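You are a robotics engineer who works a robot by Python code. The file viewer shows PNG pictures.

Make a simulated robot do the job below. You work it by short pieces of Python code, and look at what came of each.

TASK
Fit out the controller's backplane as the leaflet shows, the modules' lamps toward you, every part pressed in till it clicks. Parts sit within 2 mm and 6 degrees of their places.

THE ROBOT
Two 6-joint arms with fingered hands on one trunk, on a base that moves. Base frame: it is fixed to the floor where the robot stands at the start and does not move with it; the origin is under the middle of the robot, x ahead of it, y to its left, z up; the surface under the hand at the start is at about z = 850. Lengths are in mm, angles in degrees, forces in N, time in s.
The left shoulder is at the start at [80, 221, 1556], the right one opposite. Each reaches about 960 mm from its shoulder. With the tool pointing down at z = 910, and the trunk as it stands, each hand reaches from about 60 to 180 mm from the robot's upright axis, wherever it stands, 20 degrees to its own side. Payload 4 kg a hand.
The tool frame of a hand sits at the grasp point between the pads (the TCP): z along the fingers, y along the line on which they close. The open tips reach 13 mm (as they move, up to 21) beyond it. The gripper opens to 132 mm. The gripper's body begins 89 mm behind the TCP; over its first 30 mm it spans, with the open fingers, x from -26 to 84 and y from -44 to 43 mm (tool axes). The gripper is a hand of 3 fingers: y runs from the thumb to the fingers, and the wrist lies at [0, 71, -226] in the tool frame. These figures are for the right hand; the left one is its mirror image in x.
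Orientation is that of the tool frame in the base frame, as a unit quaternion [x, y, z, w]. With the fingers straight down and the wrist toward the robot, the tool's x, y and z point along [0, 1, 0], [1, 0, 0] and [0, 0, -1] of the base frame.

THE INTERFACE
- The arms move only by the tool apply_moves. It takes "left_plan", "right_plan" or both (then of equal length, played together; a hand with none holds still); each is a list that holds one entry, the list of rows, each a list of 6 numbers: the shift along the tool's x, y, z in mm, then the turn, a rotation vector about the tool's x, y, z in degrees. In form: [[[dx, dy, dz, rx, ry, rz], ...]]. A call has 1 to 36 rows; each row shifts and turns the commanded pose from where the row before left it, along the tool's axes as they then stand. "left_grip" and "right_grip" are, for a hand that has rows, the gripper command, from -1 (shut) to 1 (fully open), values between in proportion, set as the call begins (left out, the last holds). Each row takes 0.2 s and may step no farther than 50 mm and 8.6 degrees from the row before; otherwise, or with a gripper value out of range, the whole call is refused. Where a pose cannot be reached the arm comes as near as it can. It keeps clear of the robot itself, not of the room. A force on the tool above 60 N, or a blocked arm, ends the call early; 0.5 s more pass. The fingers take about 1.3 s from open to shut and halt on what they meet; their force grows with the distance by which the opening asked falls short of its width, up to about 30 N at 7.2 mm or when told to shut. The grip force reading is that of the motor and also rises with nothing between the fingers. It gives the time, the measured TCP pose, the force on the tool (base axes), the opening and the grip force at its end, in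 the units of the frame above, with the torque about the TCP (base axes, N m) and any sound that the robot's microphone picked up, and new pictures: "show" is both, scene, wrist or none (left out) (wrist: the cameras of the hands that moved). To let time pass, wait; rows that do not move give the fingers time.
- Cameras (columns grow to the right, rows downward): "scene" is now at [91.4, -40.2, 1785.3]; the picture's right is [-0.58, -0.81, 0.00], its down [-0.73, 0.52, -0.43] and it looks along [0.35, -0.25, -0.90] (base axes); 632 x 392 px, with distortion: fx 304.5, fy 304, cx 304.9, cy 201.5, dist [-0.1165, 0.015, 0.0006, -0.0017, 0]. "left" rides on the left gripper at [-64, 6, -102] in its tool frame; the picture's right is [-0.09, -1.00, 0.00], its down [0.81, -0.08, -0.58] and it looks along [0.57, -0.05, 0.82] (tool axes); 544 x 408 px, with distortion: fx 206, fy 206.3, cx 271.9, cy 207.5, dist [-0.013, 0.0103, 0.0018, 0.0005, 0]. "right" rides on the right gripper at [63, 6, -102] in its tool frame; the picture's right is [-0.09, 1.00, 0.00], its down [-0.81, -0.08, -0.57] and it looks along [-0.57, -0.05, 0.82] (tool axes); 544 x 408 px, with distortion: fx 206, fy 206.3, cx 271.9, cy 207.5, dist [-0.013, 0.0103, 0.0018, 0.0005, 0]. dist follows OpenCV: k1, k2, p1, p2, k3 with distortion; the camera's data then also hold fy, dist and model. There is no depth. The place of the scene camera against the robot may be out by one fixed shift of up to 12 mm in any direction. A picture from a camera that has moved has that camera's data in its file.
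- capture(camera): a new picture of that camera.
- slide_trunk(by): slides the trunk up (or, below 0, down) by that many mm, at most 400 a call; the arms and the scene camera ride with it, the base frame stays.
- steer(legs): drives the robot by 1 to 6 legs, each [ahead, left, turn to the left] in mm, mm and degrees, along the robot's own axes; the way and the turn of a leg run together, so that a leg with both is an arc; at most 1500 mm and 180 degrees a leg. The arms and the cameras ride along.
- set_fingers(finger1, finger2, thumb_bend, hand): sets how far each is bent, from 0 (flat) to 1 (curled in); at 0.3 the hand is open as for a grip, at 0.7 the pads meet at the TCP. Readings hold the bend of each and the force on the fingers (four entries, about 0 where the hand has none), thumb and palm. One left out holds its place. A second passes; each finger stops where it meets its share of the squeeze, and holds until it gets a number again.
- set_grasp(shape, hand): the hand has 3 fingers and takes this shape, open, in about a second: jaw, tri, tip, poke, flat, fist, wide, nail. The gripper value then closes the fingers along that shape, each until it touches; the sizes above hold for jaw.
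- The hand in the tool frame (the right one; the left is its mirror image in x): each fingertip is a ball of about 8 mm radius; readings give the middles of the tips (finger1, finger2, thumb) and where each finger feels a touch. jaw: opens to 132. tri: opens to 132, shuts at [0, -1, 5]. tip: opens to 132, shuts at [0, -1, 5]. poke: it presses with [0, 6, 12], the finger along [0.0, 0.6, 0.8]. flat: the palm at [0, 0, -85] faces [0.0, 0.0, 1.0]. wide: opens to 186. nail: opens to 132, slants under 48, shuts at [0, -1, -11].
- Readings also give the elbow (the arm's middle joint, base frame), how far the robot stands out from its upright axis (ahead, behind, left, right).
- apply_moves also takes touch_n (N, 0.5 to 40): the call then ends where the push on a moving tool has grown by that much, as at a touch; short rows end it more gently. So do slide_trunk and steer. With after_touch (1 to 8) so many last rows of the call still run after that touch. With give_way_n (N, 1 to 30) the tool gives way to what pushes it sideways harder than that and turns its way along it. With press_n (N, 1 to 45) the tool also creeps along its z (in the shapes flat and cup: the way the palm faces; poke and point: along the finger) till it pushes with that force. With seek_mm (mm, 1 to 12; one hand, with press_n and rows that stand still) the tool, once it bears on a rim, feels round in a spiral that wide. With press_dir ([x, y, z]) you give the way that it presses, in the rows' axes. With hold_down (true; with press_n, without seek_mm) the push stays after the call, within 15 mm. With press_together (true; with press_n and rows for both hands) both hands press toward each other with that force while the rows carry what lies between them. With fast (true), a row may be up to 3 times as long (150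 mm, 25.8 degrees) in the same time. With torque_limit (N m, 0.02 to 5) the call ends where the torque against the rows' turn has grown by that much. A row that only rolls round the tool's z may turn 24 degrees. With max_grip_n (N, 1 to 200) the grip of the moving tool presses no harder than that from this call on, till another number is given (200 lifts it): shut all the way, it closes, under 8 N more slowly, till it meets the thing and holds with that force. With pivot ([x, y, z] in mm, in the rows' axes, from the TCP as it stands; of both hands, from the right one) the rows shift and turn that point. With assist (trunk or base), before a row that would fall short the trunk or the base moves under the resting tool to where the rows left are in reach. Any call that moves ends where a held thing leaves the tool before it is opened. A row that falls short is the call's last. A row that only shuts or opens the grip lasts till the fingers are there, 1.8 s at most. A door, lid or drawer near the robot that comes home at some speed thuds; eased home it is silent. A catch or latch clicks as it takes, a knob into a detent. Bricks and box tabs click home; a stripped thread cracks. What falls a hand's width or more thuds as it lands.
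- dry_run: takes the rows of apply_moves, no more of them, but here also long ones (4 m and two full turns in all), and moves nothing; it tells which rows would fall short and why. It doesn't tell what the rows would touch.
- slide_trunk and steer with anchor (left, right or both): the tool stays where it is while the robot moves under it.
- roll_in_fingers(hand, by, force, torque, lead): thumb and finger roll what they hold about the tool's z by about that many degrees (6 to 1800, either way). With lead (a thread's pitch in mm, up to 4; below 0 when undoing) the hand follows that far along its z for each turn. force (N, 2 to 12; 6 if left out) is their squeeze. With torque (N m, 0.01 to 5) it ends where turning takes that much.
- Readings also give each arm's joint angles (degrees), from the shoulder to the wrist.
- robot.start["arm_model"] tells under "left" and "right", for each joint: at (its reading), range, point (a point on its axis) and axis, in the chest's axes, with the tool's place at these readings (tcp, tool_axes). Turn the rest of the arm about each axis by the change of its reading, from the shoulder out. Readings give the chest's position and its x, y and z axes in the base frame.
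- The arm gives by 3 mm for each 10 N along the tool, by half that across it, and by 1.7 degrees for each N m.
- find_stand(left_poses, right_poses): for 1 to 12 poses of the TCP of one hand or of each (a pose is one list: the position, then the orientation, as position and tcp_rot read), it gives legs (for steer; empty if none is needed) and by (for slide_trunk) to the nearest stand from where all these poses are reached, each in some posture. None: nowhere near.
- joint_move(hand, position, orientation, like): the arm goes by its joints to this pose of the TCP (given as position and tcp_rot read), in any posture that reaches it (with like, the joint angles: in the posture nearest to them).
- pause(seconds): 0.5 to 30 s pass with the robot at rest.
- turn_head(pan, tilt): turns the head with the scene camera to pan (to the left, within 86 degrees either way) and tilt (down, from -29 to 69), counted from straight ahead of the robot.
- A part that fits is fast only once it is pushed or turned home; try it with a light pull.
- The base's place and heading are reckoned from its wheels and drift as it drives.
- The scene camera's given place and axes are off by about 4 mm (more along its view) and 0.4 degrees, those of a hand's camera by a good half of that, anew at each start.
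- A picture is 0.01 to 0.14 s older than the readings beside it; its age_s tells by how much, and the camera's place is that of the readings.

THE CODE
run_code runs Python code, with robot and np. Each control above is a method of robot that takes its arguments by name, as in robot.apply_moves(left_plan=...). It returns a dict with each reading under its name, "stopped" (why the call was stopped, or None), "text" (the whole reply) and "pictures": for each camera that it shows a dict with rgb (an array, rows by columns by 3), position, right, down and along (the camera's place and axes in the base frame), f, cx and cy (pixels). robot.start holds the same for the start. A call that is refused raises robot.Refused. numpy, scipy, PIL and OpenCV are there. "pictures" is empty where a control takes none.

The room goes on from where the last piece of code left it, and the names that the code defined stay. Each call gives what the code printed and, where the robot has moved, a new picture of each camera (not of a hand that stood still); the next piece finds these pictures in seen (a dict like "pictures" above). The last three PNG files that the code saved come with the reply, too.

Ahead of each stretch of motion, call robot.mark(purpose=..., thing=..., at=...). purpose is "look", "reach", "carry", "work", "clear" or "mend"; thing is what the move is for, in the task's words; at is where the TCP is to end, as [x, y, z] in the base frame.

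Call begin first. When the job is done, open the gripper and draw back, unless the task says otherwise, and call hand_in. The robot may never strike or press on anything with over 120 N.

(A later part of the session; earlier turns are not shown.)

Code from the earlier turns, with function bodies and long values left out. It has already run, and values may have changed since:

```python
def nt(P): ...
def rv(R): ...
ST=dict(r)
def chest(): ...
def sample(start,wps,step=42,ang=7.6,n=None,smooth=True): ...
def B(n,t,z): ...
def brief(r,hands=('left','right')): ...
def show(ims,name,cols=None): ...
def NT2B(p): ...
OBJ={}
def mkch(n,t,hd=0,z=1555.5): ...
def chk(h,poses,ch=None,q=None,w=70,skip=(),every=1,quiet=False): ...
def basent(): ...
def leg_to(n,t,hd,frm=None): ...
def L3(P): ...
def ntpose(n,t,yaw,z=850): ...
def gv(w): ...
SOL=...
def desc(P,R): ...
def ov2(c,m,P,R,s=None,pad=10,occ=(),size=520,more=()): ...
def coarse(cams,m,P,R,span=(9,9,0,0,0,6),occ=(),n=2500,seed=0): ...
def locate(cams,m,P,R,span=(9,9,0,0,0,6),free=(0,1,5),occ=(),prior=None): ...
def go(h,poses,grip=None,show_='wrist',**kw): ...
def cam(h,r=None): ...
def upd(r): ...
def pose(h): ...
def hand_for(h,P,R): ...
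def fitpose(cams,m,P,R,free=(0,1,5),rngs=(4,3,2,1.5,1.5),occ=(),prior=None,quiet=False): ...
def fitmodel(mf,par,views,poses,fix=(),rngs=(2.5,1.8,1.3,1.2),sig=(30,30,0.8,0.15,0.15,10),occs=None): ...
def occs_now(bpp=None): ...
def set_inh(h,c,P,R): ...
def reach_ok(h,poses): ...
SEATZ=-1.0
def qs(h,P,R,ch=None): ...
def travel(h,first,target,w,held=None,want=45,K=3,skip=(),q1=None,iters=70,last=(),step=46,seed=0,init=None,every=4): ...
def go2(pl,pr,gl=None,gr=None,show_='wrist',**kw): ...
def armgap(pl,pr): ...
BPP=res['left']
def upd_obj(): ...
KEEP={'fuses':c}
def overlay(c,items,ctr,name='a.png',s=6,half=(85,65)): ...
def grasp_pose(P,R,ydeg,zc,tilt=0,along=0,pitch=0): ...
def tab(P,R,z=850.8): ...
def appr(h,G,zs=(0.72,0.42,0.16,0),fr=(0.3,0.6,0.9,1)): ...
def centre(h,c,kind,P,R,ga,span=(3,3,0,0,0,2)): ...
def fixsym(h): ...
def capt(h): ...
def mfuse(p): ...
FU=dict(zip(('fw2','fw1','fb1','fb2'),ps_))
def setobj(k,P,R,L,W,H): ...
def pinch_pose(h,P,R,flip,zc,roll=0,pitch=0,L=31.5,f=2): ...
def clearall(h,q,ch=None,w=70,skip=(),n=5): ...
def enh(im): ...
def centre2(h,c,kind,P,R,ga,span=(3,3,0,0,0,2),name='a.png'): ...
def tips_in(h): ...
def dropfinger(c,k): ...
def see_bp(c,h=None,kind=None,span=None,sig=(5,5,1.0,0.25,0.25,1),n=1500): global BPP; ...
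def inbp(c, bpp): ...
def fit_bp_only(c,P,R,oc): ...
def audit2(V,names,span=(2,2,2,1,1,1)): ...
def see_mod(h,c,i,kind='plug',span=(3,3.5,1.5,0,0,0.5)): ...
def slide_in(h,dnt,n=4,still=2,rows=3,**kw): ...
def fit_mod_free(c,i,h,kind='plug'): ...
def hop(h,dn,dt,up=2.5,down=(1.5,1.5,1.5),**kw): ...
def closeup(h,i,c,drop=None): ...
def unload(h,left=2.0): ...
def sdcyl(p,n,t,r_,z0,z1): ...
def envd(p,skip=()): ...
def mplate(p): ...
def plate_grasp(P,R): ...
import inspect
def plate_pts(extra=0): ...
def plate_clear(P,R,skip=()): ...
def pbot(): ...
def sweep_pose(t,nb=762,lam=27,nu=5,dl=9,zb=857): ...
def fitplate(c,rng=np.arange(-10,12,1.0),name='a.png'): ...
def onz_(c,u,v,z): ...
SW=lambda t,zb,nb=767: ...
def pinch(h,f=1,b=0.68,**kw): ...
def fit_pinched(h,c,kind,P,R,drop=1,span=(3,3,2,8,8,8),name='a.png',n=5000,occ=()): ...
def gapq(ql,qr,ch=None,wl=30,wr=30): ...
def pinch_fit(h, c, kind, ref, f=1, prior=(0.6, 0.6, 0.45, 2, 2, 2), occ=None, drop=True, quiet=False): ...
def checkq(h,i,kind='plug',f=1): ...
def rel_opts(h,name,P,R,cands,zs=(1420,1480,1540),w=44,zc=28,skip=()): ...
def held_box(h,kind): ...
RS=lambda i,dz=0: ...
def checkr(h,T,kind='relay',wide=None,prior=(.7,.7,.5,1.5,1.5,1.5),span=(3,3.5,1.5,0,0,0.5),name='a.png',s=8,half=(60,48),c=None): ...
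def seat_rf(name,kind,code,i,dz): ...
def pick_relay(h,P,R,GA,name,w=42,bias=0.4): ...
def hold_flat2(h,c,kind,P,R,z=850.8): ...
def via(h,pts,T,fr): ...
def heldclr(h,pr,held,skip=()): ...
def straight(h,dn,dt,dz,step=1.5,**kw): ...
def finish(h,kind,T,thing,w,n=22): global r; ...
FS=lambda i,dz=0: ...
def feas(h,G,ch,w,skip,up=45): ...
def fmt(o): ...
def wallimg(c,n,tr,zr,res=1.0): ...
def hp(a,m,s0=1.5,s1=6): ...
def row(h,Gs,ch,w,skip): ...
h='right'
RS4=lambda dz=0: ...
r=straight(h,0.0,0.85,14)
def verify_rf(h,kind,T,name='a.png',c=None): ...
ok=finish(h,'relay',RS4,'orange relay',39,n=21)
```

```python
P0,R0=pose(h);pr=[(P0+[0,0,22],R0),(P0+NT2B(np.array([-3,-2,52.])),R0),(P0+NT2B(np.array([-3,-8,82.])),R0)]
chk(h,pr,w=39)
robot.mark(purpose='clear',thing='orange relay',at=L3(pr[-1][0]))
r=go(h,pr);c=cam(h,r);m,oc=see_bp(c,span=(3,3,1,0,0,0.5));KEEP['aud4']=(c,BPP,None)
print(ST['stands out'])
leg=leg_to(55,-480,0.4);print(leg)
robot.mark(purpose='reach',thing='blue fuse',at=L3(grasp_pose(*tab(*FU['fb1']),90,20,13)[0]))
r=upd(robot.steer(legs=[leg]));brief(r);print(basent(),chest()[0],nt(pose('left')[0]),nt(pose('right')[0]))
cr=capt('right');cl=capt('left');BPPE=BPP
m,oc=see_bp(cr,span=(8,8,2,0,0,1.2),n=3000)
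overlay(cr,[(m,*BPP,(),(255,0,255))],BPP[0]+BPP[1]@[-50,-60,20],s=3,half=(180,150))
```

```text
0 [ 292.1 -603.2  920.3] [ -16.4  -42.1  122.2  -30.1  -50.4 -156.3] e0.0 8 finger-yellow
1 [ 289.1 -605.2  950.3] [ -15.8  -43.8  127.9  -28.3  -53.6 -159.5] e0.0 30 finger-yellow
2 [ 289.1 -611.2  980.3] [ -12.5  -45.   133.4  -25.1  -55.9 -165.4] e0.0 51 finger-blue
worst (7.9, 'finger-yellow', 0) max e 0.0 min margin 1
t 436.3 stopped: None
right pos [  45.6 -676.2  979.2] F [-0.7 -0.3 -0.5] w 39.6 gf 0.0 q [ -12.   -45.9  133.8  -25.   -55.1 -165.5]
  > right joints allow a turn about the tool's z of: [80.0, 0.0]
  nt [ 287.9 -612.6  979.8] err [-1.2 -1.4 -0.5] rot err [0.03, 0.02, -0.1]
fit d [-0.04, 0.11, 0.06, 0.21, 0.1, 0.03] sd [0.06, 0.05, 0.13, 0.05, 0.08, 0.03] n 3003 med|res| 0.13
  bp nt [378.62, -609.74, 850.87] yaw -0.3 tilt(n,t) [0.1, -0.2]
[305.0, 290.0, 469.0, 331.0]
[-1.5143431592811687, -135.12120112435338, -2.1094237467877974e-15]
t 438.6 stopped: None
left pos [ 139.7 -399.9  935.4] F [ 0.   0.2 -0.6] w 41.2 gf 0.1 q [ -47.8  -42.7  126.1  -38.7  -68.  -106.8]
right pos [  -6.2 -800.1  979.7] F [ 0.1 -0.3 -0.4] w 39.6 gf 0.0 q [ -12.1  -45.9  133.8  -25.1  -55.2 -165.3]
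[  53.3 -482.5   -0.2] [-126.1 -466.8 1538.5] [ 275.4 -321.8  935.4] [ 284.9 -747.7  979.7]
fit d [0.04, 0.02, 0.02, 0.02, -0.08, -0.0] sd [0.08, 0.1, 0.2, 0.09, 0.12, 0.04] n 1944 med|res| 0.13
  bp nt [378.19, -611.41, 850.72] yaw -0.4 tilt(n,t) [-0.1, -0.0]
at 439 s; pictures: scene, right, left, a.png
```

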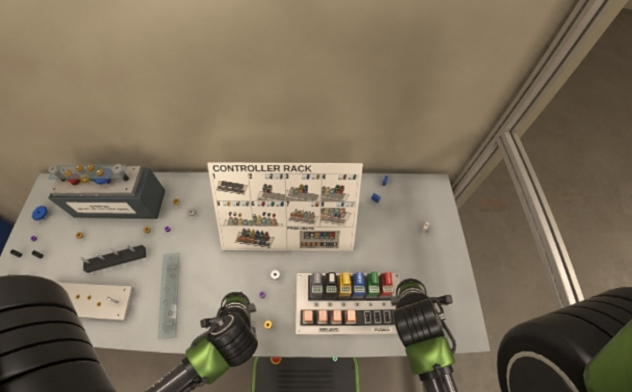

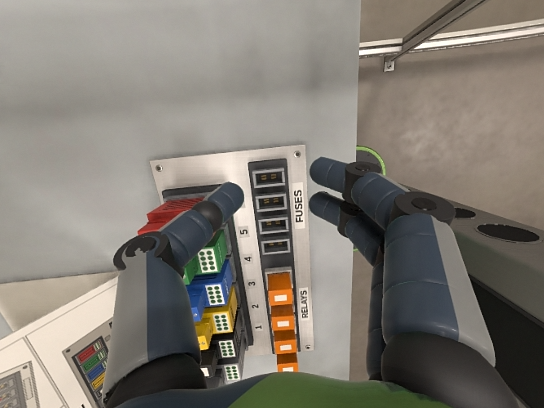

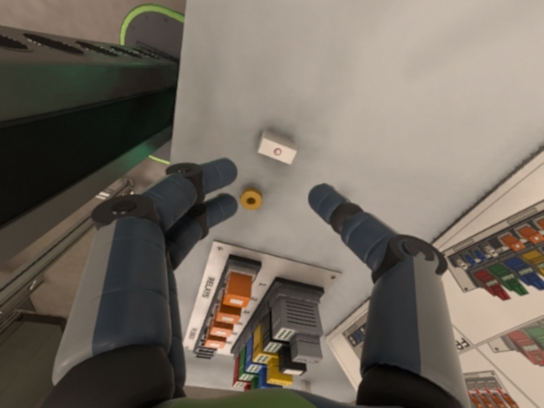

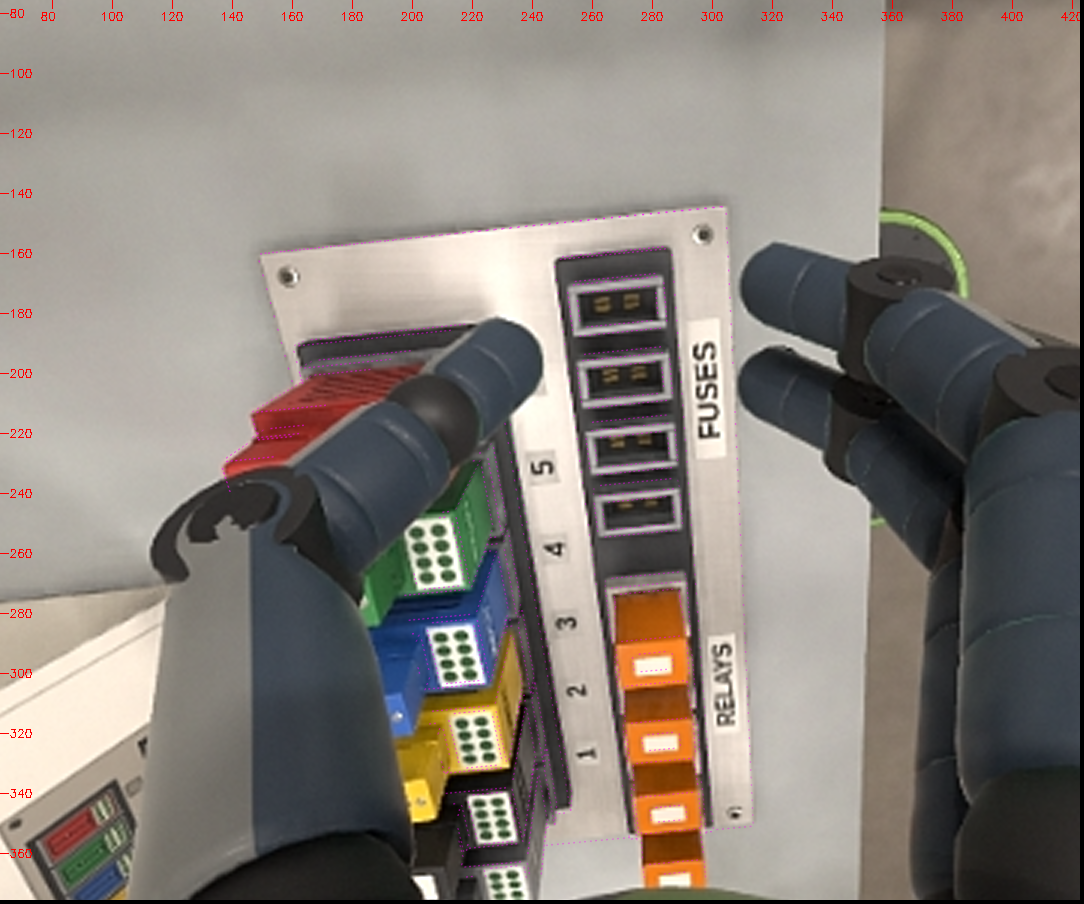

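```python
KEEP['aud5']=(cr,BPP,None)
dB=BPP[0]-BPPE[0];dB[2]=0
for k in FU: FU[k]=(FU[k][0]+dB,FU[k][1])
upd_obj()
Pw,Rw=locate([cl],'fuse',*tab(*FU['fw1']),span=(6,6,0,0,0,6));FU['fw1']=(Pw,Rw);KEEP['fw1a']=cl
show([enh(ov2(cl,'fuse',Pw,Rw,pad=14,size=700))],'a.png')
GAl=(180,20.3,0,6,28.1,1);Gl=pinch_pose('left',Pw,Rw,*GAl)
GAr=(90,19.5,13,0,0);Gr=grasp_pose(*tab(*FU['fb1']),*GAr);Grp=(Gr[0]+[0,0,42],Gr[1])
pR=travel('right',[],Grp,w=34,want=40,K=3,iters=70,every=2)
pL=appr('left',Gl);chk('left',pL,w=42,skip=('fw1',))
print(reach_ok('right',pR),reach_ok('left',pL))
```

```text
fit d [-0.06, 0.24, -0.93] sd [0.26, 0.18, 1.37] n 73 med|res| 0.18
   nt [276.46, -314.0, 850.8] yaw -1.0 tilt(n,t) [-0.0, 0.1]
path cost 78 clear [41, 40, 42, 46, 51, 50, 45, 44, 42, 39, 40, 45, 53, 61, 70, 81, 94, 92, 88, 85, 80, 75, 71, 68, 60, 47, 37, 28]
0 [ 321.4 -756.9  984.7] [  -8.5  -40.8  131.7  -28.3  -55.4 -161.3] e0.0 53 finger-pred
2 [ 403.3 -774.   989.3] [  -3.2  -28.9  125.6  -32.9  -57.5 -151.8] e0.0 42 finger-pred
4 [ 489.9 -761.5  976.7] [  -1.5  -15.3  114.9  -30.5  -60.8 -144.1] e0.0 62 finger-pred
6 [ 578.2 -763.2  974.8] [   2.1   -4.2  104.1  -26.6  -57.4 -138.2] e0.0 85 finger-board
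8 [ 655.3 -744.6  939.1] [   2.6    7.9   85.   -22.4  -52.5 -132.2] e0.0 55 finger-fb1
9 [ 686.8 -723.5  916.2] [   1.7   14.7   72.9  -20.2  -50.4 -128.8] e0.0 28 finger-fb1
worst (27.7, 'finger-fb1', 9) max e 0.0 min margin 5
rows 10
0 [ 276.6 -320.6  918.4] [ -48.   -42.1  122.6  -41.   -65.2 -103.7] e0.0 46 finger-nut3
1 [ 277.  -320.1  900.3] [-50.3 -41.8 118.9 -44.1 -63.6 -98.1] e0.0 31 finger-nut3
2 [ 277.2 -319.9  884.5] [-53.  -41.4 115.6 -47.2 -63.  -92.3] e0.0 21 finger-nut3
3 [ 277.2 -319.9  874.8] [-54.  -40.9 113.5 -48.4 -62.5 -89.8] e0.0 17 finger-nut3
worst (17.5, 'finger-nut3', 3) max e 0.0 min margin 17
True True
at 439 s; pictures: scene, a.png
```

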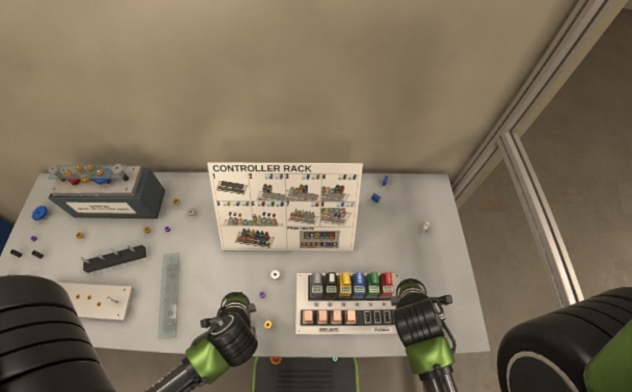

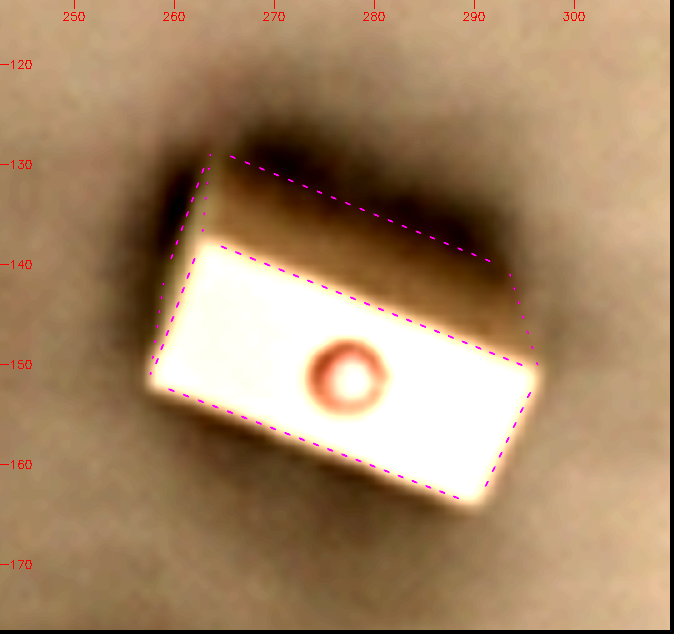

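```python
GAl=(180,21.6,0,2.5,28.1,1);Gl=pinch_pose('left',Pw,Rw,*GAl)
GAr=(90,21.4,12,0,0);Gr=grasp_pose(*tab(*FU['fb1']),*GAr);Grp=(Gr[0]+[0,0,42],Gr[1])
print(clearall('right',qs('right',*Gr)[0],w=32,skip=('fb1',)))
pR=travel('right',[],Grp,w=32,want=40,K=3,iters=70,every=3)
pL=appr('left',Gl,zs=(0.85,0.68,0.5,0.33,0.18,0.07,0),fr=(0.2,0.4,0.6,0.8,1,1,1));pL=[pose('left')]*(len(pR)-len(pL)-1)+pL
robot.mark(purpose='reach',thing='blue fuse',at=L3(Gr[0]))
r=go2(pL,pR,gr=32)
cr=cam('right',r);cl=cam('left',r)
Pb1,Rb1=locate([cr],'fuse',*tab(*FU['fb1']),span=(6,6,0,0,0,6));KEEP['fb1a']=cr;KEEP['fw1b']=cl
Pw,Rw,el=centre2('left',cl,'fuse',Pw,Rw,GAl,name=None)
show([enh(ov2(cl,'fuse',Pw,Rw,pad=30,size=600)),ov2(cr,'fuse',Pb1,Rb1,pad=20,size=600)],'a.png')
```

```text
['finger-table 10', 'wrist-board 20', 'finger-fb2 28', 'flange-board 48', 'fore-board 57']
path cost 77 clear [41, 41, 42, 45, 49, 50, 45, 43, 43, 42, 41, 43, 47, 53, 63, 73, 85, 98, 93, 87, 80, 73, 68, 65, 57, 45, 36, 29]
0 [ 310.4 -753.   982.6] [  -8.1  -42.9  132.4  -26.8  -53.5 -161.5] e0.0 55 finger-red
3 [ 413.9 -776.9  985.8] [   0.5  -30.1  125.   -31.   -50.3 -149.5] e0.0 41 finger-pred
6 [ 538.2 -766.7  972. ] [   1.3  -11.5  109.6  -29.2  -53.1 -140.3] e0.0 96 finger-pred
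9 [ 654.  -742.3  936. ] [   2.     7.7   84.7  -24.   -52.5 -130.5] e0.0 52 finger-fb1
10 [ 686.8 -723.5  918.1] [   1.4   15.1   72.9  -21.   -51.5 -128.8] e0.0 29 finger-fb1
worst (29.0, 'finger-fb1', 10) max e 0.0 min margin 4
rows 11
t 442.2 stopped: None
left pos [ 142.9 -400.2  874.4] F [-0.3 -0.3 -0.1] w 41.2 gf 0.1 q [-49.7 -40.4 114.5 -43.9 -61.6 -96.8]
right pos [ 379.4 -922.6  916.7] F [-0.3 -0.1 -0.2] w 32.4 gf 0.0 q [   1.1   14.4   74.3  -21.   -52.  -128.8]
  > left joints allow a turn about the tool's z of: [20.0, -90.0]
  > right joints allow a turn about the tool's z of: [320.0, -30.0]
   left nt [ 277.6 -320.7  874.9] err [ 0.2 -0.8 -1.1]
   right nt [ 688.3 -722.2  917. ] err [ 1.5  1.2 -1.1]
fit d [0.16, -0.22, -0.86] sd [0.31, 0.14, 0.76] n 60 med|res| 0.12
   nt [689.02, -722.61, 850.8] yaw 49.1 tilt(n,t) [-0.0, 0.0]
fit d [-0.06, 0.23, 0.44, -0.2] sd [0.17, 0.31, 0.56, 0.89] n 119 med|res| 0.19
   nt [275.93, -313.31, 851.24] yaw -0.6 tilt(n,t) [-0.0, 0.1]
   left e [-1.6  0.2 -1.6] rot [ 0.2  0.3 -0.4]
  tips in part [[-29.3, -3.6, 17.9], [-22.8, -26.6, 17.6], [30.8, 0.5, 20.5]]
at 442 s; pictures: scene, right, left, a.png
```

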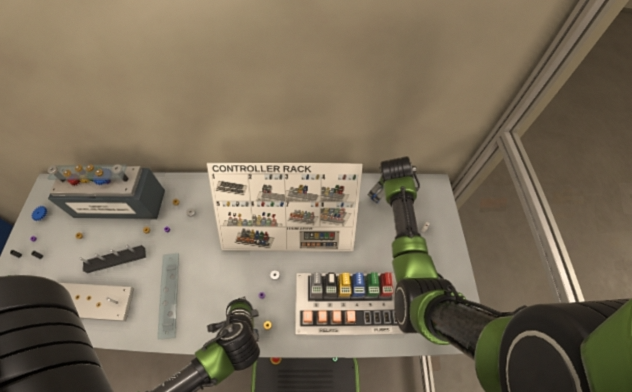

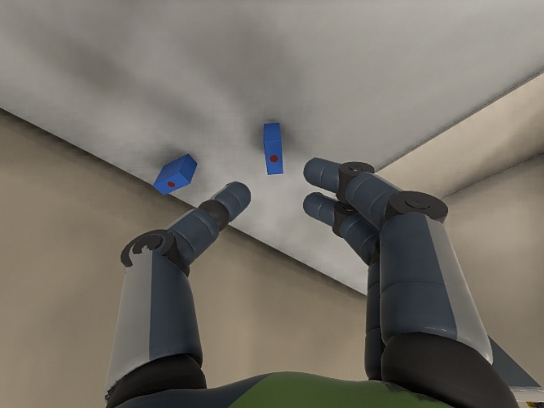

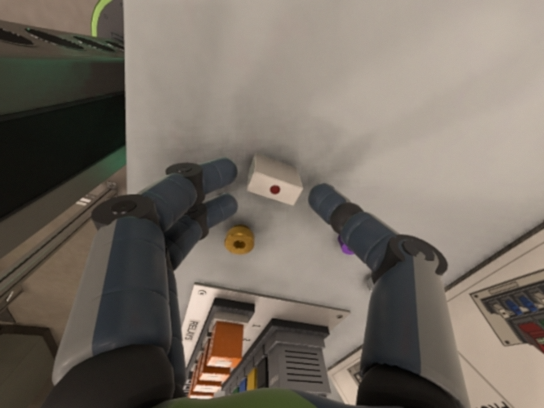

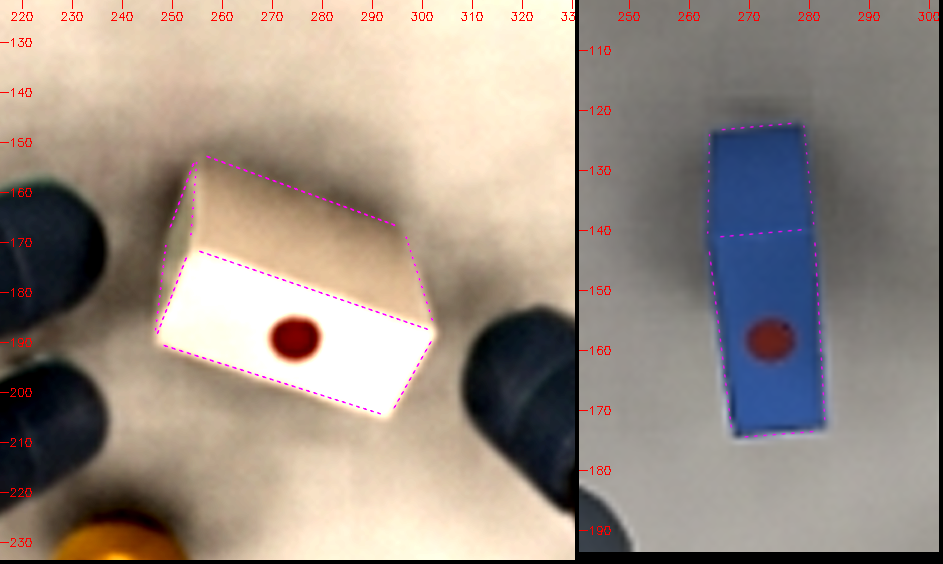

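```python
Gr=grasp_pose(Pb1,Rb1,*GAr);pR=appr('right',Gr);chk('right',pR,w=32,skip=('fb1',),quiet=True)
P0,R0=pose('left');d=R0@np.array([-1.05,0.1,-1.05]);pL=[(P0+d*f_,R0) for f_ in (0.4,0.8,1,1)]
r=go2(pL,pR)
cr=cam('right',r);cl=cam('left',r)
Pb1,Rb1,er=centre('right',cr,'fuse',Pb1,Rb1,GAr);KEEP['fb1b']=cr
print('  tips',((np.array(ST['right_fingertips'])@cr['tcp'][1].T+cr['tcp'][0]-Pb1)@Rb1).round(1).tolist())
Pw,Rw,el=centre2('left',cl,'fuse',Pw,Rw,GAl,name=None)
show([enh(ov2(cl,'fuse',Pw,Rw,pad=30,size=600)),ov2(cr,'fuse',Pb1,Rb1,pad=30,size=600)],'a.png')
```

```text
worst (18.7, 'wrist-board', 3) max e 0.0 min margin 38
t 444.3 stopped: None
left pos [ 141.3 -398.8  875.7] F [-0.2 -0.5 -0.8] w 41.2 gf 0.1 q [-49.6 -40.5 114.7 -43.9 -61.6 -96.9]
right pos [ 377.3 -924.3  877.1] F [ 0.2  0.2 -0.7] w 32.4 gf 0.0 q [   1.1   15.8   65.6  -23.8  -45.4 -124.4]
  > left joints allow a turn about the tool's z of: [20.0, -90.0]
  > right joints allow a turn about the tool's z of: [100.0, -20.0]
   left nt [ 277.4 -320.6  876. ] err [ 0.2 -0.9  0. ]
   right nt [ 687.5 -723.3  877.1] err [-0.2 -0.7  1. ]
fit d [-0.09, 0.2, 0.61, 0.61] sd [0.53, 0.12, 0.6, 0.62] n 79 med|res| 0.15
   nt [688.8, -722.9, 851.41] yaw 49.3 tilt(n,t) [-0.0, 0.0]
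   right e [-0.2  0.2  0.5] rot [ 0.1 -0.  -0.3]
  tips [[-11.8, 25.2, 18.0], [12.4, 25.0, 23.3], [-0.6, -24.0, 21.5]]
fit d [-0.14, 0.38, 0.64, -0.28] sd [0.19, 0.34, 0.59, 0.89] n 118 med|res| 0.24
   nt [275.65, -313.67, 851.44] yaw -0.3 tilt(n,t) [-0.0, 0.1]
   left e [-1.2  0.4 -0.7] rot [ 0.2  0.2 -0.7]
  tips in part [[-29.2, -3.0, 18.7], [-22.9, -26.1, 18.5], [30.9, 0.8, 21.3]]
at 444 s; pictures: scene, right, a.png
```

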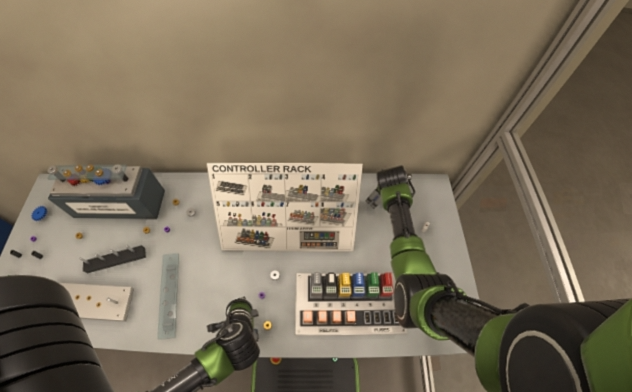

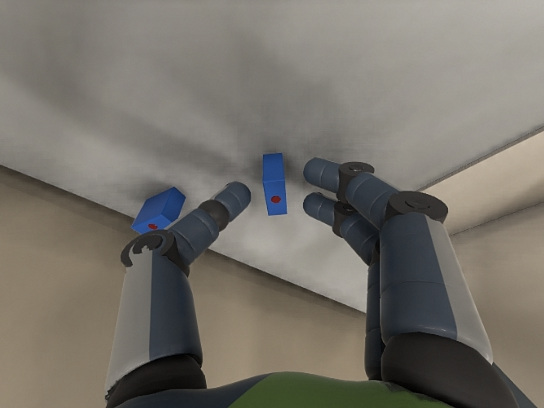

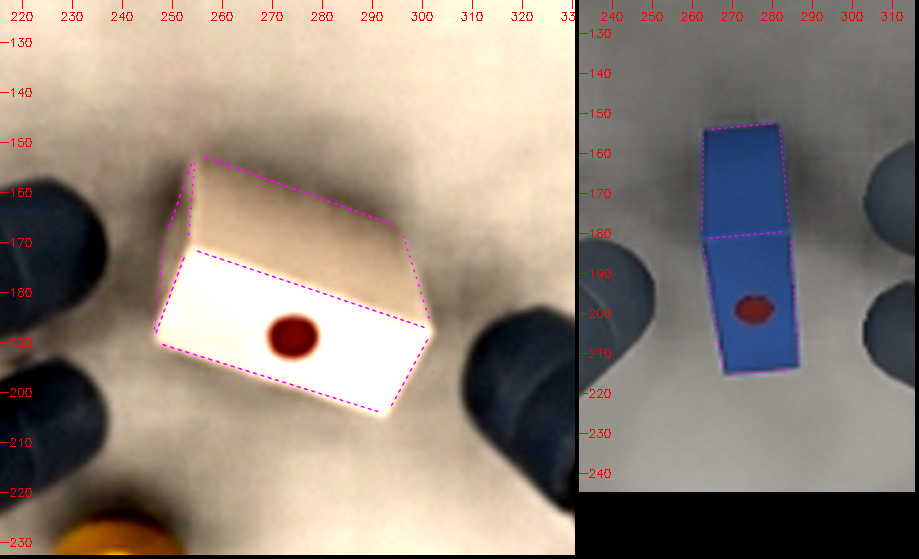

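```python
r=upd(robot.apply_moves(show='wrist',left_plan=[[[0.]*6]],right_plan=[[[0.]*6]],left_grip=gv(12),right_grip=-1.0));brief(r)
for hh in ('left','right'): print(hh,r[hh+'_fingertips'],r[hh+'_finger forces'],r[hh+'_touch'])
cr=cam('right',r);cl=cam('left',r)
Pb1,Rb1=hold_flat2('right',cr,'fuse',Pb1,Rb1)
Pw2,Rw2=fit_pinched('left',cl,'fuse',Pw,Rw,span=(5,3,2,8,9,8),name=None,n=8000)
show([enh(ov2(dropfinger(dict(cl),1),'fuse',Pw2,Rw2,pad=30,size=600)),ov2(cr,'fuse',Pb1,Rb1,pad=30,size=600)],'a.png')
```

```text
t 446.0 stopped: None
left pos [ 141.5 -398.8  876.1] F [ 0.3 -0.5  2.3] w 18.8 gf 29.1 q [-49.5 -40.5 114.8 -43.8 -61.6 -97.1]
right pos [ 377.2 -924.3  876.8] F [-0.6 -0.4  0.1] w 9.8 gf 30.1 q [   1.1   15.8   65.5  -23.8  -45.4 -124.4]
  > left joints allow a turn about the tool's z of: [20.0, -90.0]
  > right joints allow a turn about the tool's z of: [100.0, -20.0]
left [[-12.3, 24.9, 5.9], [11.7, -2.6, -1.7], [0.4, -12.0, 0.0]] [20.3, 0.1, 0.0, 0.1, 21.8, 0.1] [[-10.0, 20.0, 5.5], None, [-2.2, -5.9, 1.0]]
right [[12.2, 10.5, 5.4], [-11.9, 10.7, 4.4], [0.0, -12.9, 2.1]] [13.8, 14.3, 0.0, 0.0, 28.2, 0.1] [[12.2, 5.7, 3.9], [-10.8, 5.3, 5.1], [-0.4, -6.2, 2.8]]
fit d [-0.19, 0.07, 0.02, -0.93, 0.16, 0.2] sd [0.46, 0.53, 0.3, 0.96, 1.02, 1.68] n 57 med|res| 0.18
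   nt [689.16, -722.92, 850.82] yaw 50.5 tilt(n,t) [-0.7, 4.0]
  inh [ 4.  -1.2 25.7]
  tips in part [[-12.8, 11.0, 18.3], [10.3, 10.2, 25.3], [-2.4, -13.0, 23.1]] touch [[-13.3, 6.1, 19.4], [9.2, 4.9, 24.0], [-1.7, -6.3, 23.0]] [13.8, 14.3, 0.0, 0.0, 28.2, 0.1]
fit d [0.2, 0.77, 2.14, -0.46, -1.45, 0.98] sd [1.07, 0.39, 0.8, 0.66, 2.4, 1.33] n 105 med|res| 0.15
nt [271.64, -315.24, 855.66] yaw -5.7 tilt(n,t) [-7.6, 2.3]
  inh [-6.9  5.  20.5]
  tips in part [[-18.9, -2.8, 16.4], [16.1, -15.1, 20.2], [20.4, -1.1, 18.5]] touch [[-13.5, -3.2, 16.3], None, [13.7, -0.9, 18.2]] [20.3, 0.1, 0.0, 0.1, 21.8, 0.1]
at 446 s; pictures: scene, right, left, a.png
```

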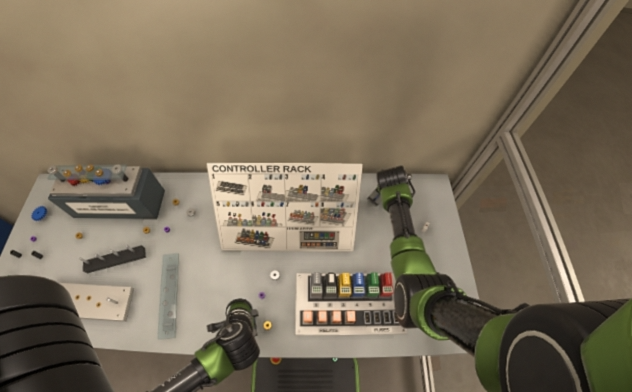

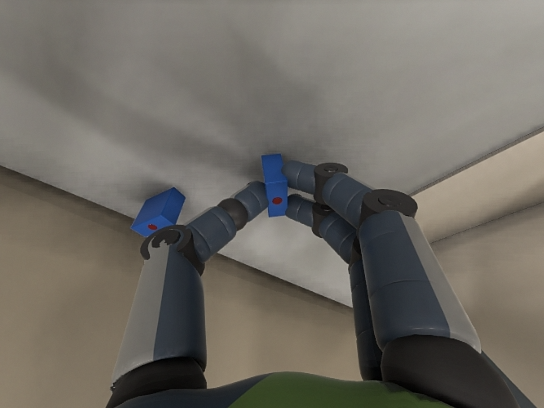

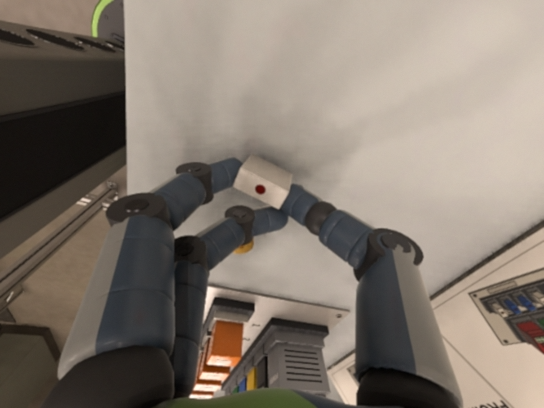

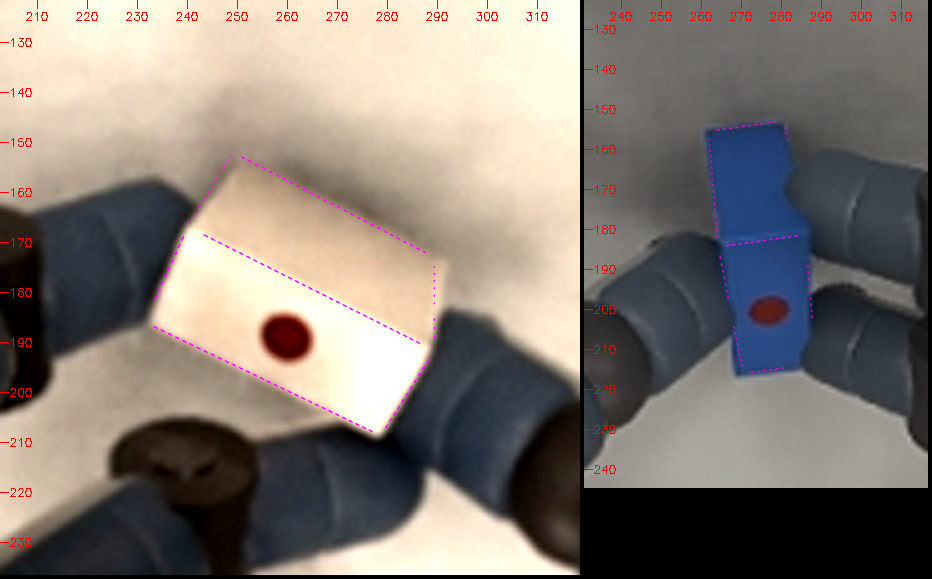

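```python
fixsym('left');REFL=[[19.6,0.3,19.4],[-19.6,0.8,21.4]]
Pw2,Rw2=pinch_fit('left',cl,'fuse',REFL,1,prior=(.8,.9,.5,3,4,3),occ=());print(desc(Pw2,Rw2))
P,R=coarse([cr],'fuse',Pb1,Rb1,(1.5,1.5,0.3,4,2,3),n=4000);P,R=fitpose([cr],'fuse',P,R,range(6),(1.5,1.2,1.2),prior=(2,2,.3,3,1,3));print(desc(P,R));set_inh('right',cr,P,R);tips_in('right')
show([enh(ov2(dropfinger(dict(cl),1),'fuse',Pw2,Rw2,pad=20,size=700)),enh(ov2(cr,'fuse',P,R,pad=15,size=700))],'a.png')
del OBJ['fb1'],OBJ['fw1']
T=hand_for('right',*FS(3,40));P0,R0=pose('right');print(nt(T[0]),qs('right',*T),qs('right',*hand_for('right',*FS(3))))
s0=(P0+[0,0,14],R0)
pR=[s0]+travel('right',[s0,(P0+[0,0,28],R0)],T,w=14,held=held_box('right','fuse'),want=30,K=3,iters=80,every=2);heldclr('right',pR,held_box('right','fuse'))
```

```text
from tips, shift (np.float64(0.0), 0)
fit d [-0.17, -0.45, 0.06, -1.1, 0.59, -0.31] sd [0.57, 0.3, 0.48, 0.71, 1.61, 1.17] n 94 med|res| 0.15
  inh [-5.4  4.3 23.2]
  tips in part [[19.7, 0.9, 19.5], [-15.0, 14.2, 23.1], [-19.8, 0.3, 21.2]] touch [[14.3, 1.4, 19.3], None, [-13.1, -0.1, 20.9]] [20.3, 0.1, 0.0, 0.1, 21.8, 0.1]
nt [272.83, -316.44, 852.98] yaw 175.9 tilt(n,t) [-8.4, 1.4]
fit d [-0.11, -0.08, 0.05, 0.07, 0.1, -0.24] sd [0.39, 0.22, 0.3, 0.59, 0.78, 0.86] n 72 med|res| 0.13
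nt [690.2, -723.66, 850.7] yaw 47.6 tilt(n,t) [-2.2, 5.4]
  inh [ 3.9 -2.5 25.9]
  tips in part [[-13.5, 10.9, 18.9], [9.6, 11.0, 25.9], [-1.9, -12.7, 22.9]] touch [[-13.7, 6.0, 19.8], [8.8, 5.7, 24.4], [-1.5, -6.0, 22.9]] [13.8, 14.3, 0.0, 0.0, 28.2, 0.1]
[ 287.6 -711.8  930.8] [array([-20.8, -42.5, 125. , -37.1, -84.6, -60. ])] [array([-20.9, -40.7, 117.4, -37.5, -80. , -56.5])]
path cost 101 clear [26, 30, 33, 38, 43, 47, 47, 48, 53, 60, 67, 76, 87, 72, 55, 39, 30, 30, 31, 30, 33, 31, 30, 31, 33, 35, 31, 26]
0 [ 673.1 -724.3  908.5] [   1.    13.    74.3  -23.3  -51.8 -124.7] e0.0 33 wrist-board
2 [ 593.  -734.5  940.9] [   0.2   -0.5   95.8  -29.6  -64.3 -111. ] e0.0 49 finger-board
4 [ 514.8 -749.5  967.9] [  0.1 -11.2 111.  -34.1 -75.6 -99.3] e0.0 86 finger-pred
6 [ 428.3 -765.1  969.4] [  0.  -21.8 120.1 -38.2 -81.2 -93.2] e0.0 31 finger-pred
8 [ 340.9 -767.6  962. ] [ -2.6 -33.2 125.8 -41.4 -83.5 -86.8] e0.0 32 finger-pred
10 [ 287.6 -711.8  930.8] [-20.8 -42.5 125.  -37.1 -84.6 -60. ] e0.0 39 finger-bpl
worst (30.1, 'finger-pred', 7) max e 0.0 min margin 13
rows 11
['table 12', 'table 30', 'table 45', 'table 63', 'table 79', 'table 90', 'red 67', 'red 43', 'red 42', 'red 39', 'red 34', 'bpl 26']
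at 446 s; pictures: a.png
```

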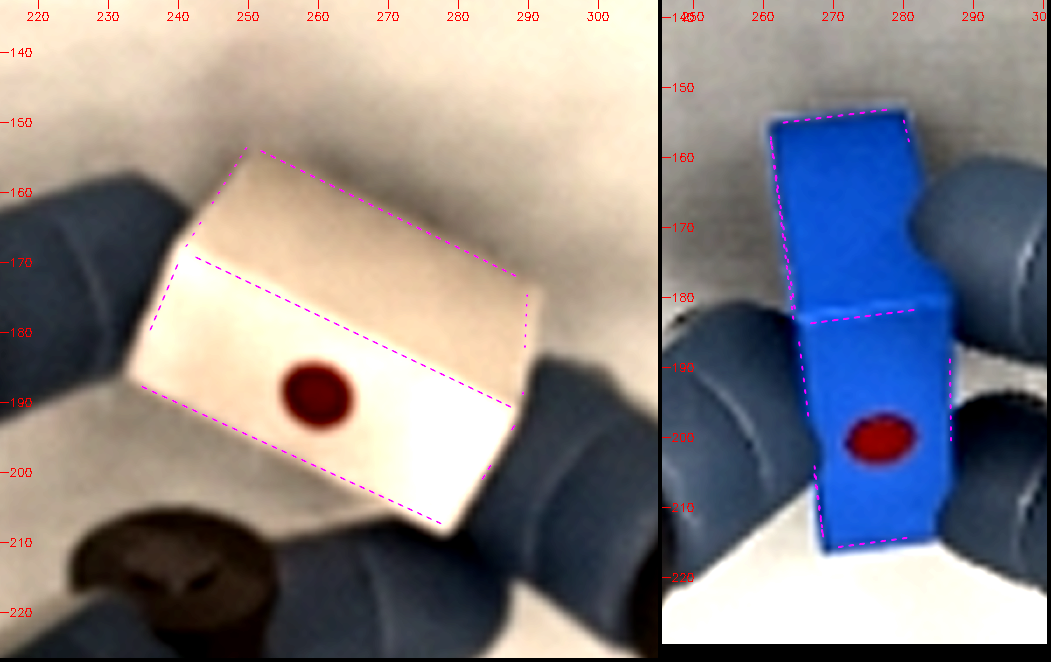

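```python
vs=[KEEP['fb1a'],KEEP['fb1b'],KEEP['fb1a'],KEEP['fb1b'],KEEP['rel4a'],KEEP['rel4b'],KEEP['fw1b'],KEEP['rel3b']];ks=['fb1','fb1','fb2','fb2','fw2','fw2','fw1','fw1']
ps=[]
for cc,k in zip(vs,ks): ps.append(locate([cc],'fuse',*tab(*FU[k]),span=(5,5,0,0,0,4)))
par2,ps2=fitmodel(mfuse,dict(L=28.,W=12.,H=26.6),vs,ps,sig=(30,30,0.6,0.3,0.3,10))
show([ov2(cc,mfuse(par2),*p,pad=6,size=380) for cc,p in zip(vs,ps2)],'a.png',cols=4)
```

```text
fit d [0.11, -0.16, -0.64] sd [0.31, 0.14, 0.76] n 60 med|res| 0.12
   nt [689.02, -722.61, 850.8] yaw 49.1 tilt(n,t) [-0.0, 0.0]
fit d [0.37, 0.07, 0.17] sd [0.24, 0.13, 0.7] n 74 med|res| 0.21
   nt [689.13, -722.56, 850.8] yaw 49.3 tilt(n,t) [-0.0, 0.0]
fit d [-0.08, -0.17, 0.1] sd [0.25, 0.15, 0.81] n 81 med|res| 0.09
   nt [762.53, -765.26, 850.8] yaw 160.8 tilt(n,t) [-0.0, 0.0]
fit d [0.55, -0.02, -0.18] sd [0.38, 0.18, 0.93] n 68 med|res| 0.14
   nt [763.31, -765.72, 850.8] yaw 160.2 tilt(n,t) [-0.0, 0.0]
fit d [-0.32, -0.12, 0.29] sd [0.58, 0.18, 1.13] n 65 med|res| 0.08
   nt [578.28, -878.6, 850.8] yaw 149.7 tilt(n,t) [-0.0, -0.0]
fit d [0.07, -0.01, -0.46] sd [0.33, 0.13, 0.69] n 84 med|res| 0.08
   nt [578.6, -878.52, 850.8] yaw 149.6 tilt(n,t) [-0.0, -0.0]
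fit d [0.03, 0.04, 0.12] sd [0.12, 0.14, 0.91] n 114 med|res| 0.22
   nt [276.03, -313.55, 850.8] yaw -0.3 tilt(n,t) [-0.0, 0.1]
fit d [-0.08, -0.23, -0.17] sd [0.14, 0.17, 1.0] n 121 med|res| 0.16
   nt [275.06, -314.73, 850.8] yaw -1.1 tilt(n,t) [-0.0, 0.1]
{'L': '28.15±0.20', 'W': '12.20±0.09', 'H': '26.88±0.25'}
nt [689.06, -722.57, 850.6] yaw 49.2 tilt(n,t) [-0.0, -0.0]
nt [689.05, -722.65, 850.86] yaw 49.4 tilt(n,t) [-0.0, 0.0]
nt [762.57, -765.24, 850.62] yaw 161.0 tilt(n,t) [-0.1, -0.0]
nt [763.11, -765.69, 851.01] yaw 160.5 tilt(n,t) [-0.0, 0.0]
nt [578.18, -878.57, 850.72] yaw 149.8 tilt(n,t) [-0.0, -0.0]
nt [578.56, -878.58, 850.63] yaw 149.8 tilt(n,t) [-0.0, -0.0]
nt [275.89, -313.29, 851.16] yaw -0.9 tilt(n,t) [-0.1, 0.1]
nt [275.31, -314.15, 850.98] yaw -1.1 tilt(n,t) [-0.0, 0.1]
at 446 s; pictures: a.png
```

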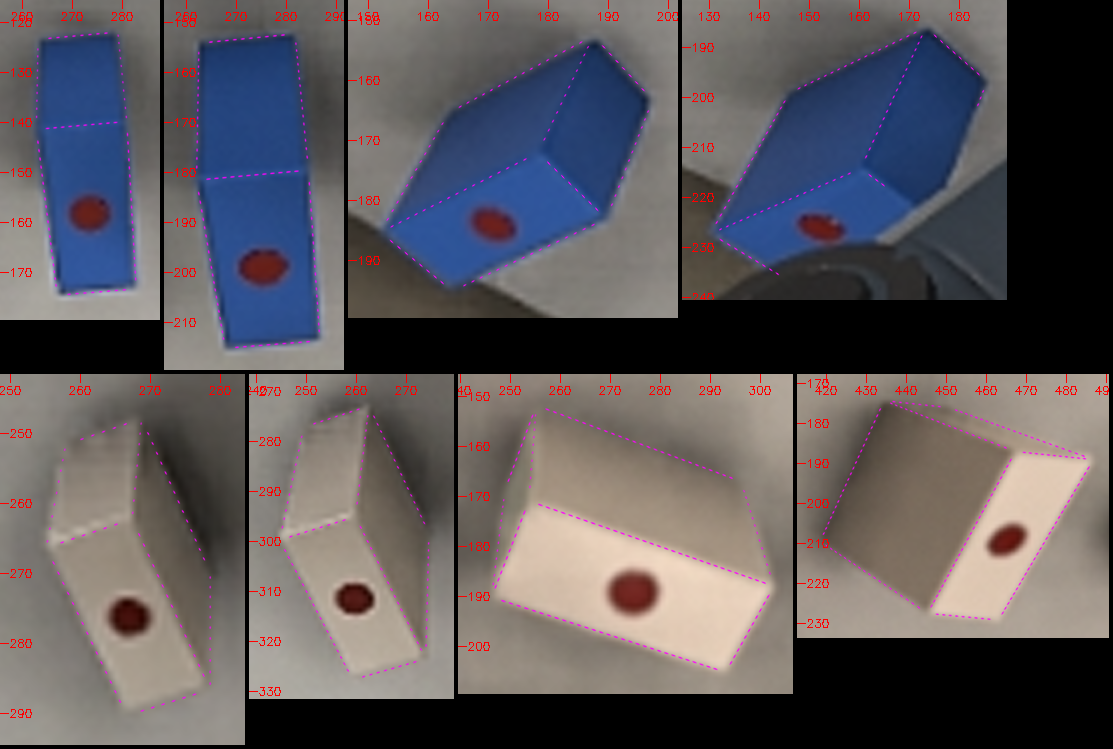

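```python
SOL['fuse']=mfuse(dict(L=28.1,W=12.1,H=26.85))
FU['fb2']=ntpose(762.7,-765.4,160.7,850.8);FU['fw2']=ntpose(578.3,-878.6,149.8,850.8)
for k in ('fb2','fw2'): setobj(k,*FU[k],28,12,28)
P,R=coarse([cr],'fuse',P,R,(2,1,0.5,2,4,2),n=4000);P,R=fitpose([cr],'fuse',P,R,range(6),(1.5,1.2,1.2),prior=(2,2,.5,3,3,3));print(desc(P,R));set_inh('right',cr,P,R);tips_in('right')
T=hand_for('right',*FS(3,40));P0,R0=pose('right');s0=(P0+[0,0,14],R0)
pR=[s0]+travel('right',[s0,(P0+[0,0,28],R0)],T,w=14,held=held_box('right','fuse'),want=32,K=3,iters=80,every=4)
P0,R0=pose('left');Lw=(B(280,-365,945),R0)
pL=[(P0+[0,0,10],R0),(P0+[0,0,25],R0)]+sample((P0+[0,0,25],R0),[(P0+NT2B(np.array([1,-12,52.])),R0),Lw],n=5);chk('left',pL,w=26,quiet=True);heldclr('left',pL,held_box('left','fuse'))
print(armgap(pL,pR))
robot.mark(purpose='carry',thing='blue fuse',at=L3(hand_for('right',*FS(3))[0]))
r=go2(pL,pR)
for hh in ('left','right'): print(hh,r[hh+'_fingertips'],r[hh+'_finger forces'],r[hh+'_touch'])
h='right';c=checkr(h,lambda:FS(3),'fuse',wide=(1.5,1.5,0.5,3,2,3),span=(5,5,2,0,0,0.8),prior=(.7,.7,.4,1.5,1.5,1.5))
```

```text
fit d [-0.02, 0.03, 0.13, 0.25, -0.05, -0.21] sd [0.49, 0.22, 0.48, 0.58, 1.02, 0.76] n 74 med|res| 0.12
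nt [690.12, -723.7, 850.73] yaw 47.4 tilt(n,t) [-2.3, 5.1]
  inh [ 3.9 -2.5 25.8]
  tips in part [[-13.4, 10.9, 18.9], [9.7, 11.1, 25.8], [-1.7, -12.7, 22.9]] touch [[-13.6, 5.9, 19.9], [9.0, 5.8, 24.3], [-1.3, -5.9, 22.9]] [13.8, 14.3, 0.0, 0.0, 28.2, 0.1]
path cost 103 clear [26, 31, 36, 41, 47, 51, 52, 55, 61, 70, 74, 78, 79, 63, 47, 36, 32, 32, 33, 32, 34, 34, 34, 35, 36, 37, 31, 26]
0 [ 673.8 -724.8  910.2] [   1.3   13.3   74.2  -22.4  -52.4 -125.1] e0.0 34 wrist-board
4 [ 513.3 -762.9  958.3] [   3.5  -11.6  109.9  -31.9  -72.5 -100.6] e0.0 83 finger-pred
8 [ 338.2 -768.6  962.8] [ -1.1 -33.6 126.3 -40.2 -82.6 -88.2] e0.0 34 finger-pred
10 [ 287.8 -711.8  930.8] [-20.7 -42.4 124.9 -37.1 -84.6 -60.6] e0.0 39 finger-bpl
worst (32.1, 'finger-pred', 7) max e 0.0 min margin 13
rows 11
worst (22.6, 'finger-nut3', 0) max e 0.0 min margin 15
['table 10', 'table 25', 'table 38', 'table 49', 'nut3 52', 'nut3 53', 'nut3 54']
[268, 259, 245, 236, 228, 224, 222, 224, 231, 224, 197, 173]
t 449.8 stopped: None
left pos [ 127.2 -440.9  945.5] F [-0.8  0.3 -0.2] w 16.5 gf 19.9 q [-60.6 -37.6 125.5 -41.7 -79.1 -98.3]
right pos [   9.8 -768.9  926.6] F [-0.2  0.7 -0.3] w 10.2 gf 30.3 q [-21.6 -43.1 124.8 -37.3 -84.1 -59. ]
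  > left joints allow a turn about the tool's z of: [40.0, -50.0]
  > right joints allow a turn about the tool's z of: [90.0, -60.0]
   left nt [ 278.1 -364.6  945.2] err [-1.9  0.4  0.2]
   right nt [ 287.9 -712.8  927.2] err [ 0.1 -1.  -3.6]
left [[-12.1, 21.9, 6.8], [12.5, 0.8, 0.7], [0.3, -15.0, 2.9]] [15.4, 0.0, 0.1, 0.0, 15.3, 0.0] [[-9.6, 17.8, 4.8], None, [-1.7, -9.6, 3.1]]
right [[12.2, 10.5, 5.4], [-11.9, 10.7, 4.4], [0.0, -12.9, 2.1]] [13.4, 14.2, 0.1, 0.0, 27.8, 0.0] [[11.7, 6.5, 3.2], [-10.7, 5.5, 3.7], [0.3, -5.6, 2.9]]
  inh [ 3.8 -2.5 25.5]
fit d [0.26, 0.25, 0.02, 0.17, -0.24, 0.08] sd [0.07, 0.08, 0.1, 0.05, 0.07, 0.04] n 2244 med|res| 0.14
  bp nt [377.67, -610.82, 850.5] yaw -0.2 tilt(n,t) [-0.2, -0.2]
  held shift (np.float64(0.0), 0)
fit d [-0.14, 0.08, -0.0, 0.54, 0.28, -0.52] sd [0.37, 0.2, 0.38, 0.52, 0.78, 0.69] n 75 med|res| 0.11
  inh [ 4.  -2.4 25.5]
  tips in part [[-12.4, 10.9, 19.1], [10.9, 11.1, 25.0], [-0.6, -12.6, 22.6]] touch [[-12.3, 6.7, 21.0], [9.8, 5.9, 24.9], [-0.9, -5.3, 22.5]] [13.4, 14.2, 0.1, 0.0, 27.8, 0.0]
  part - seat: d [0.49, -1.15, 37.46] rot [0.11, -2.74, -0.13]
at 450 s; pictures: scene, right, left, a.png
```

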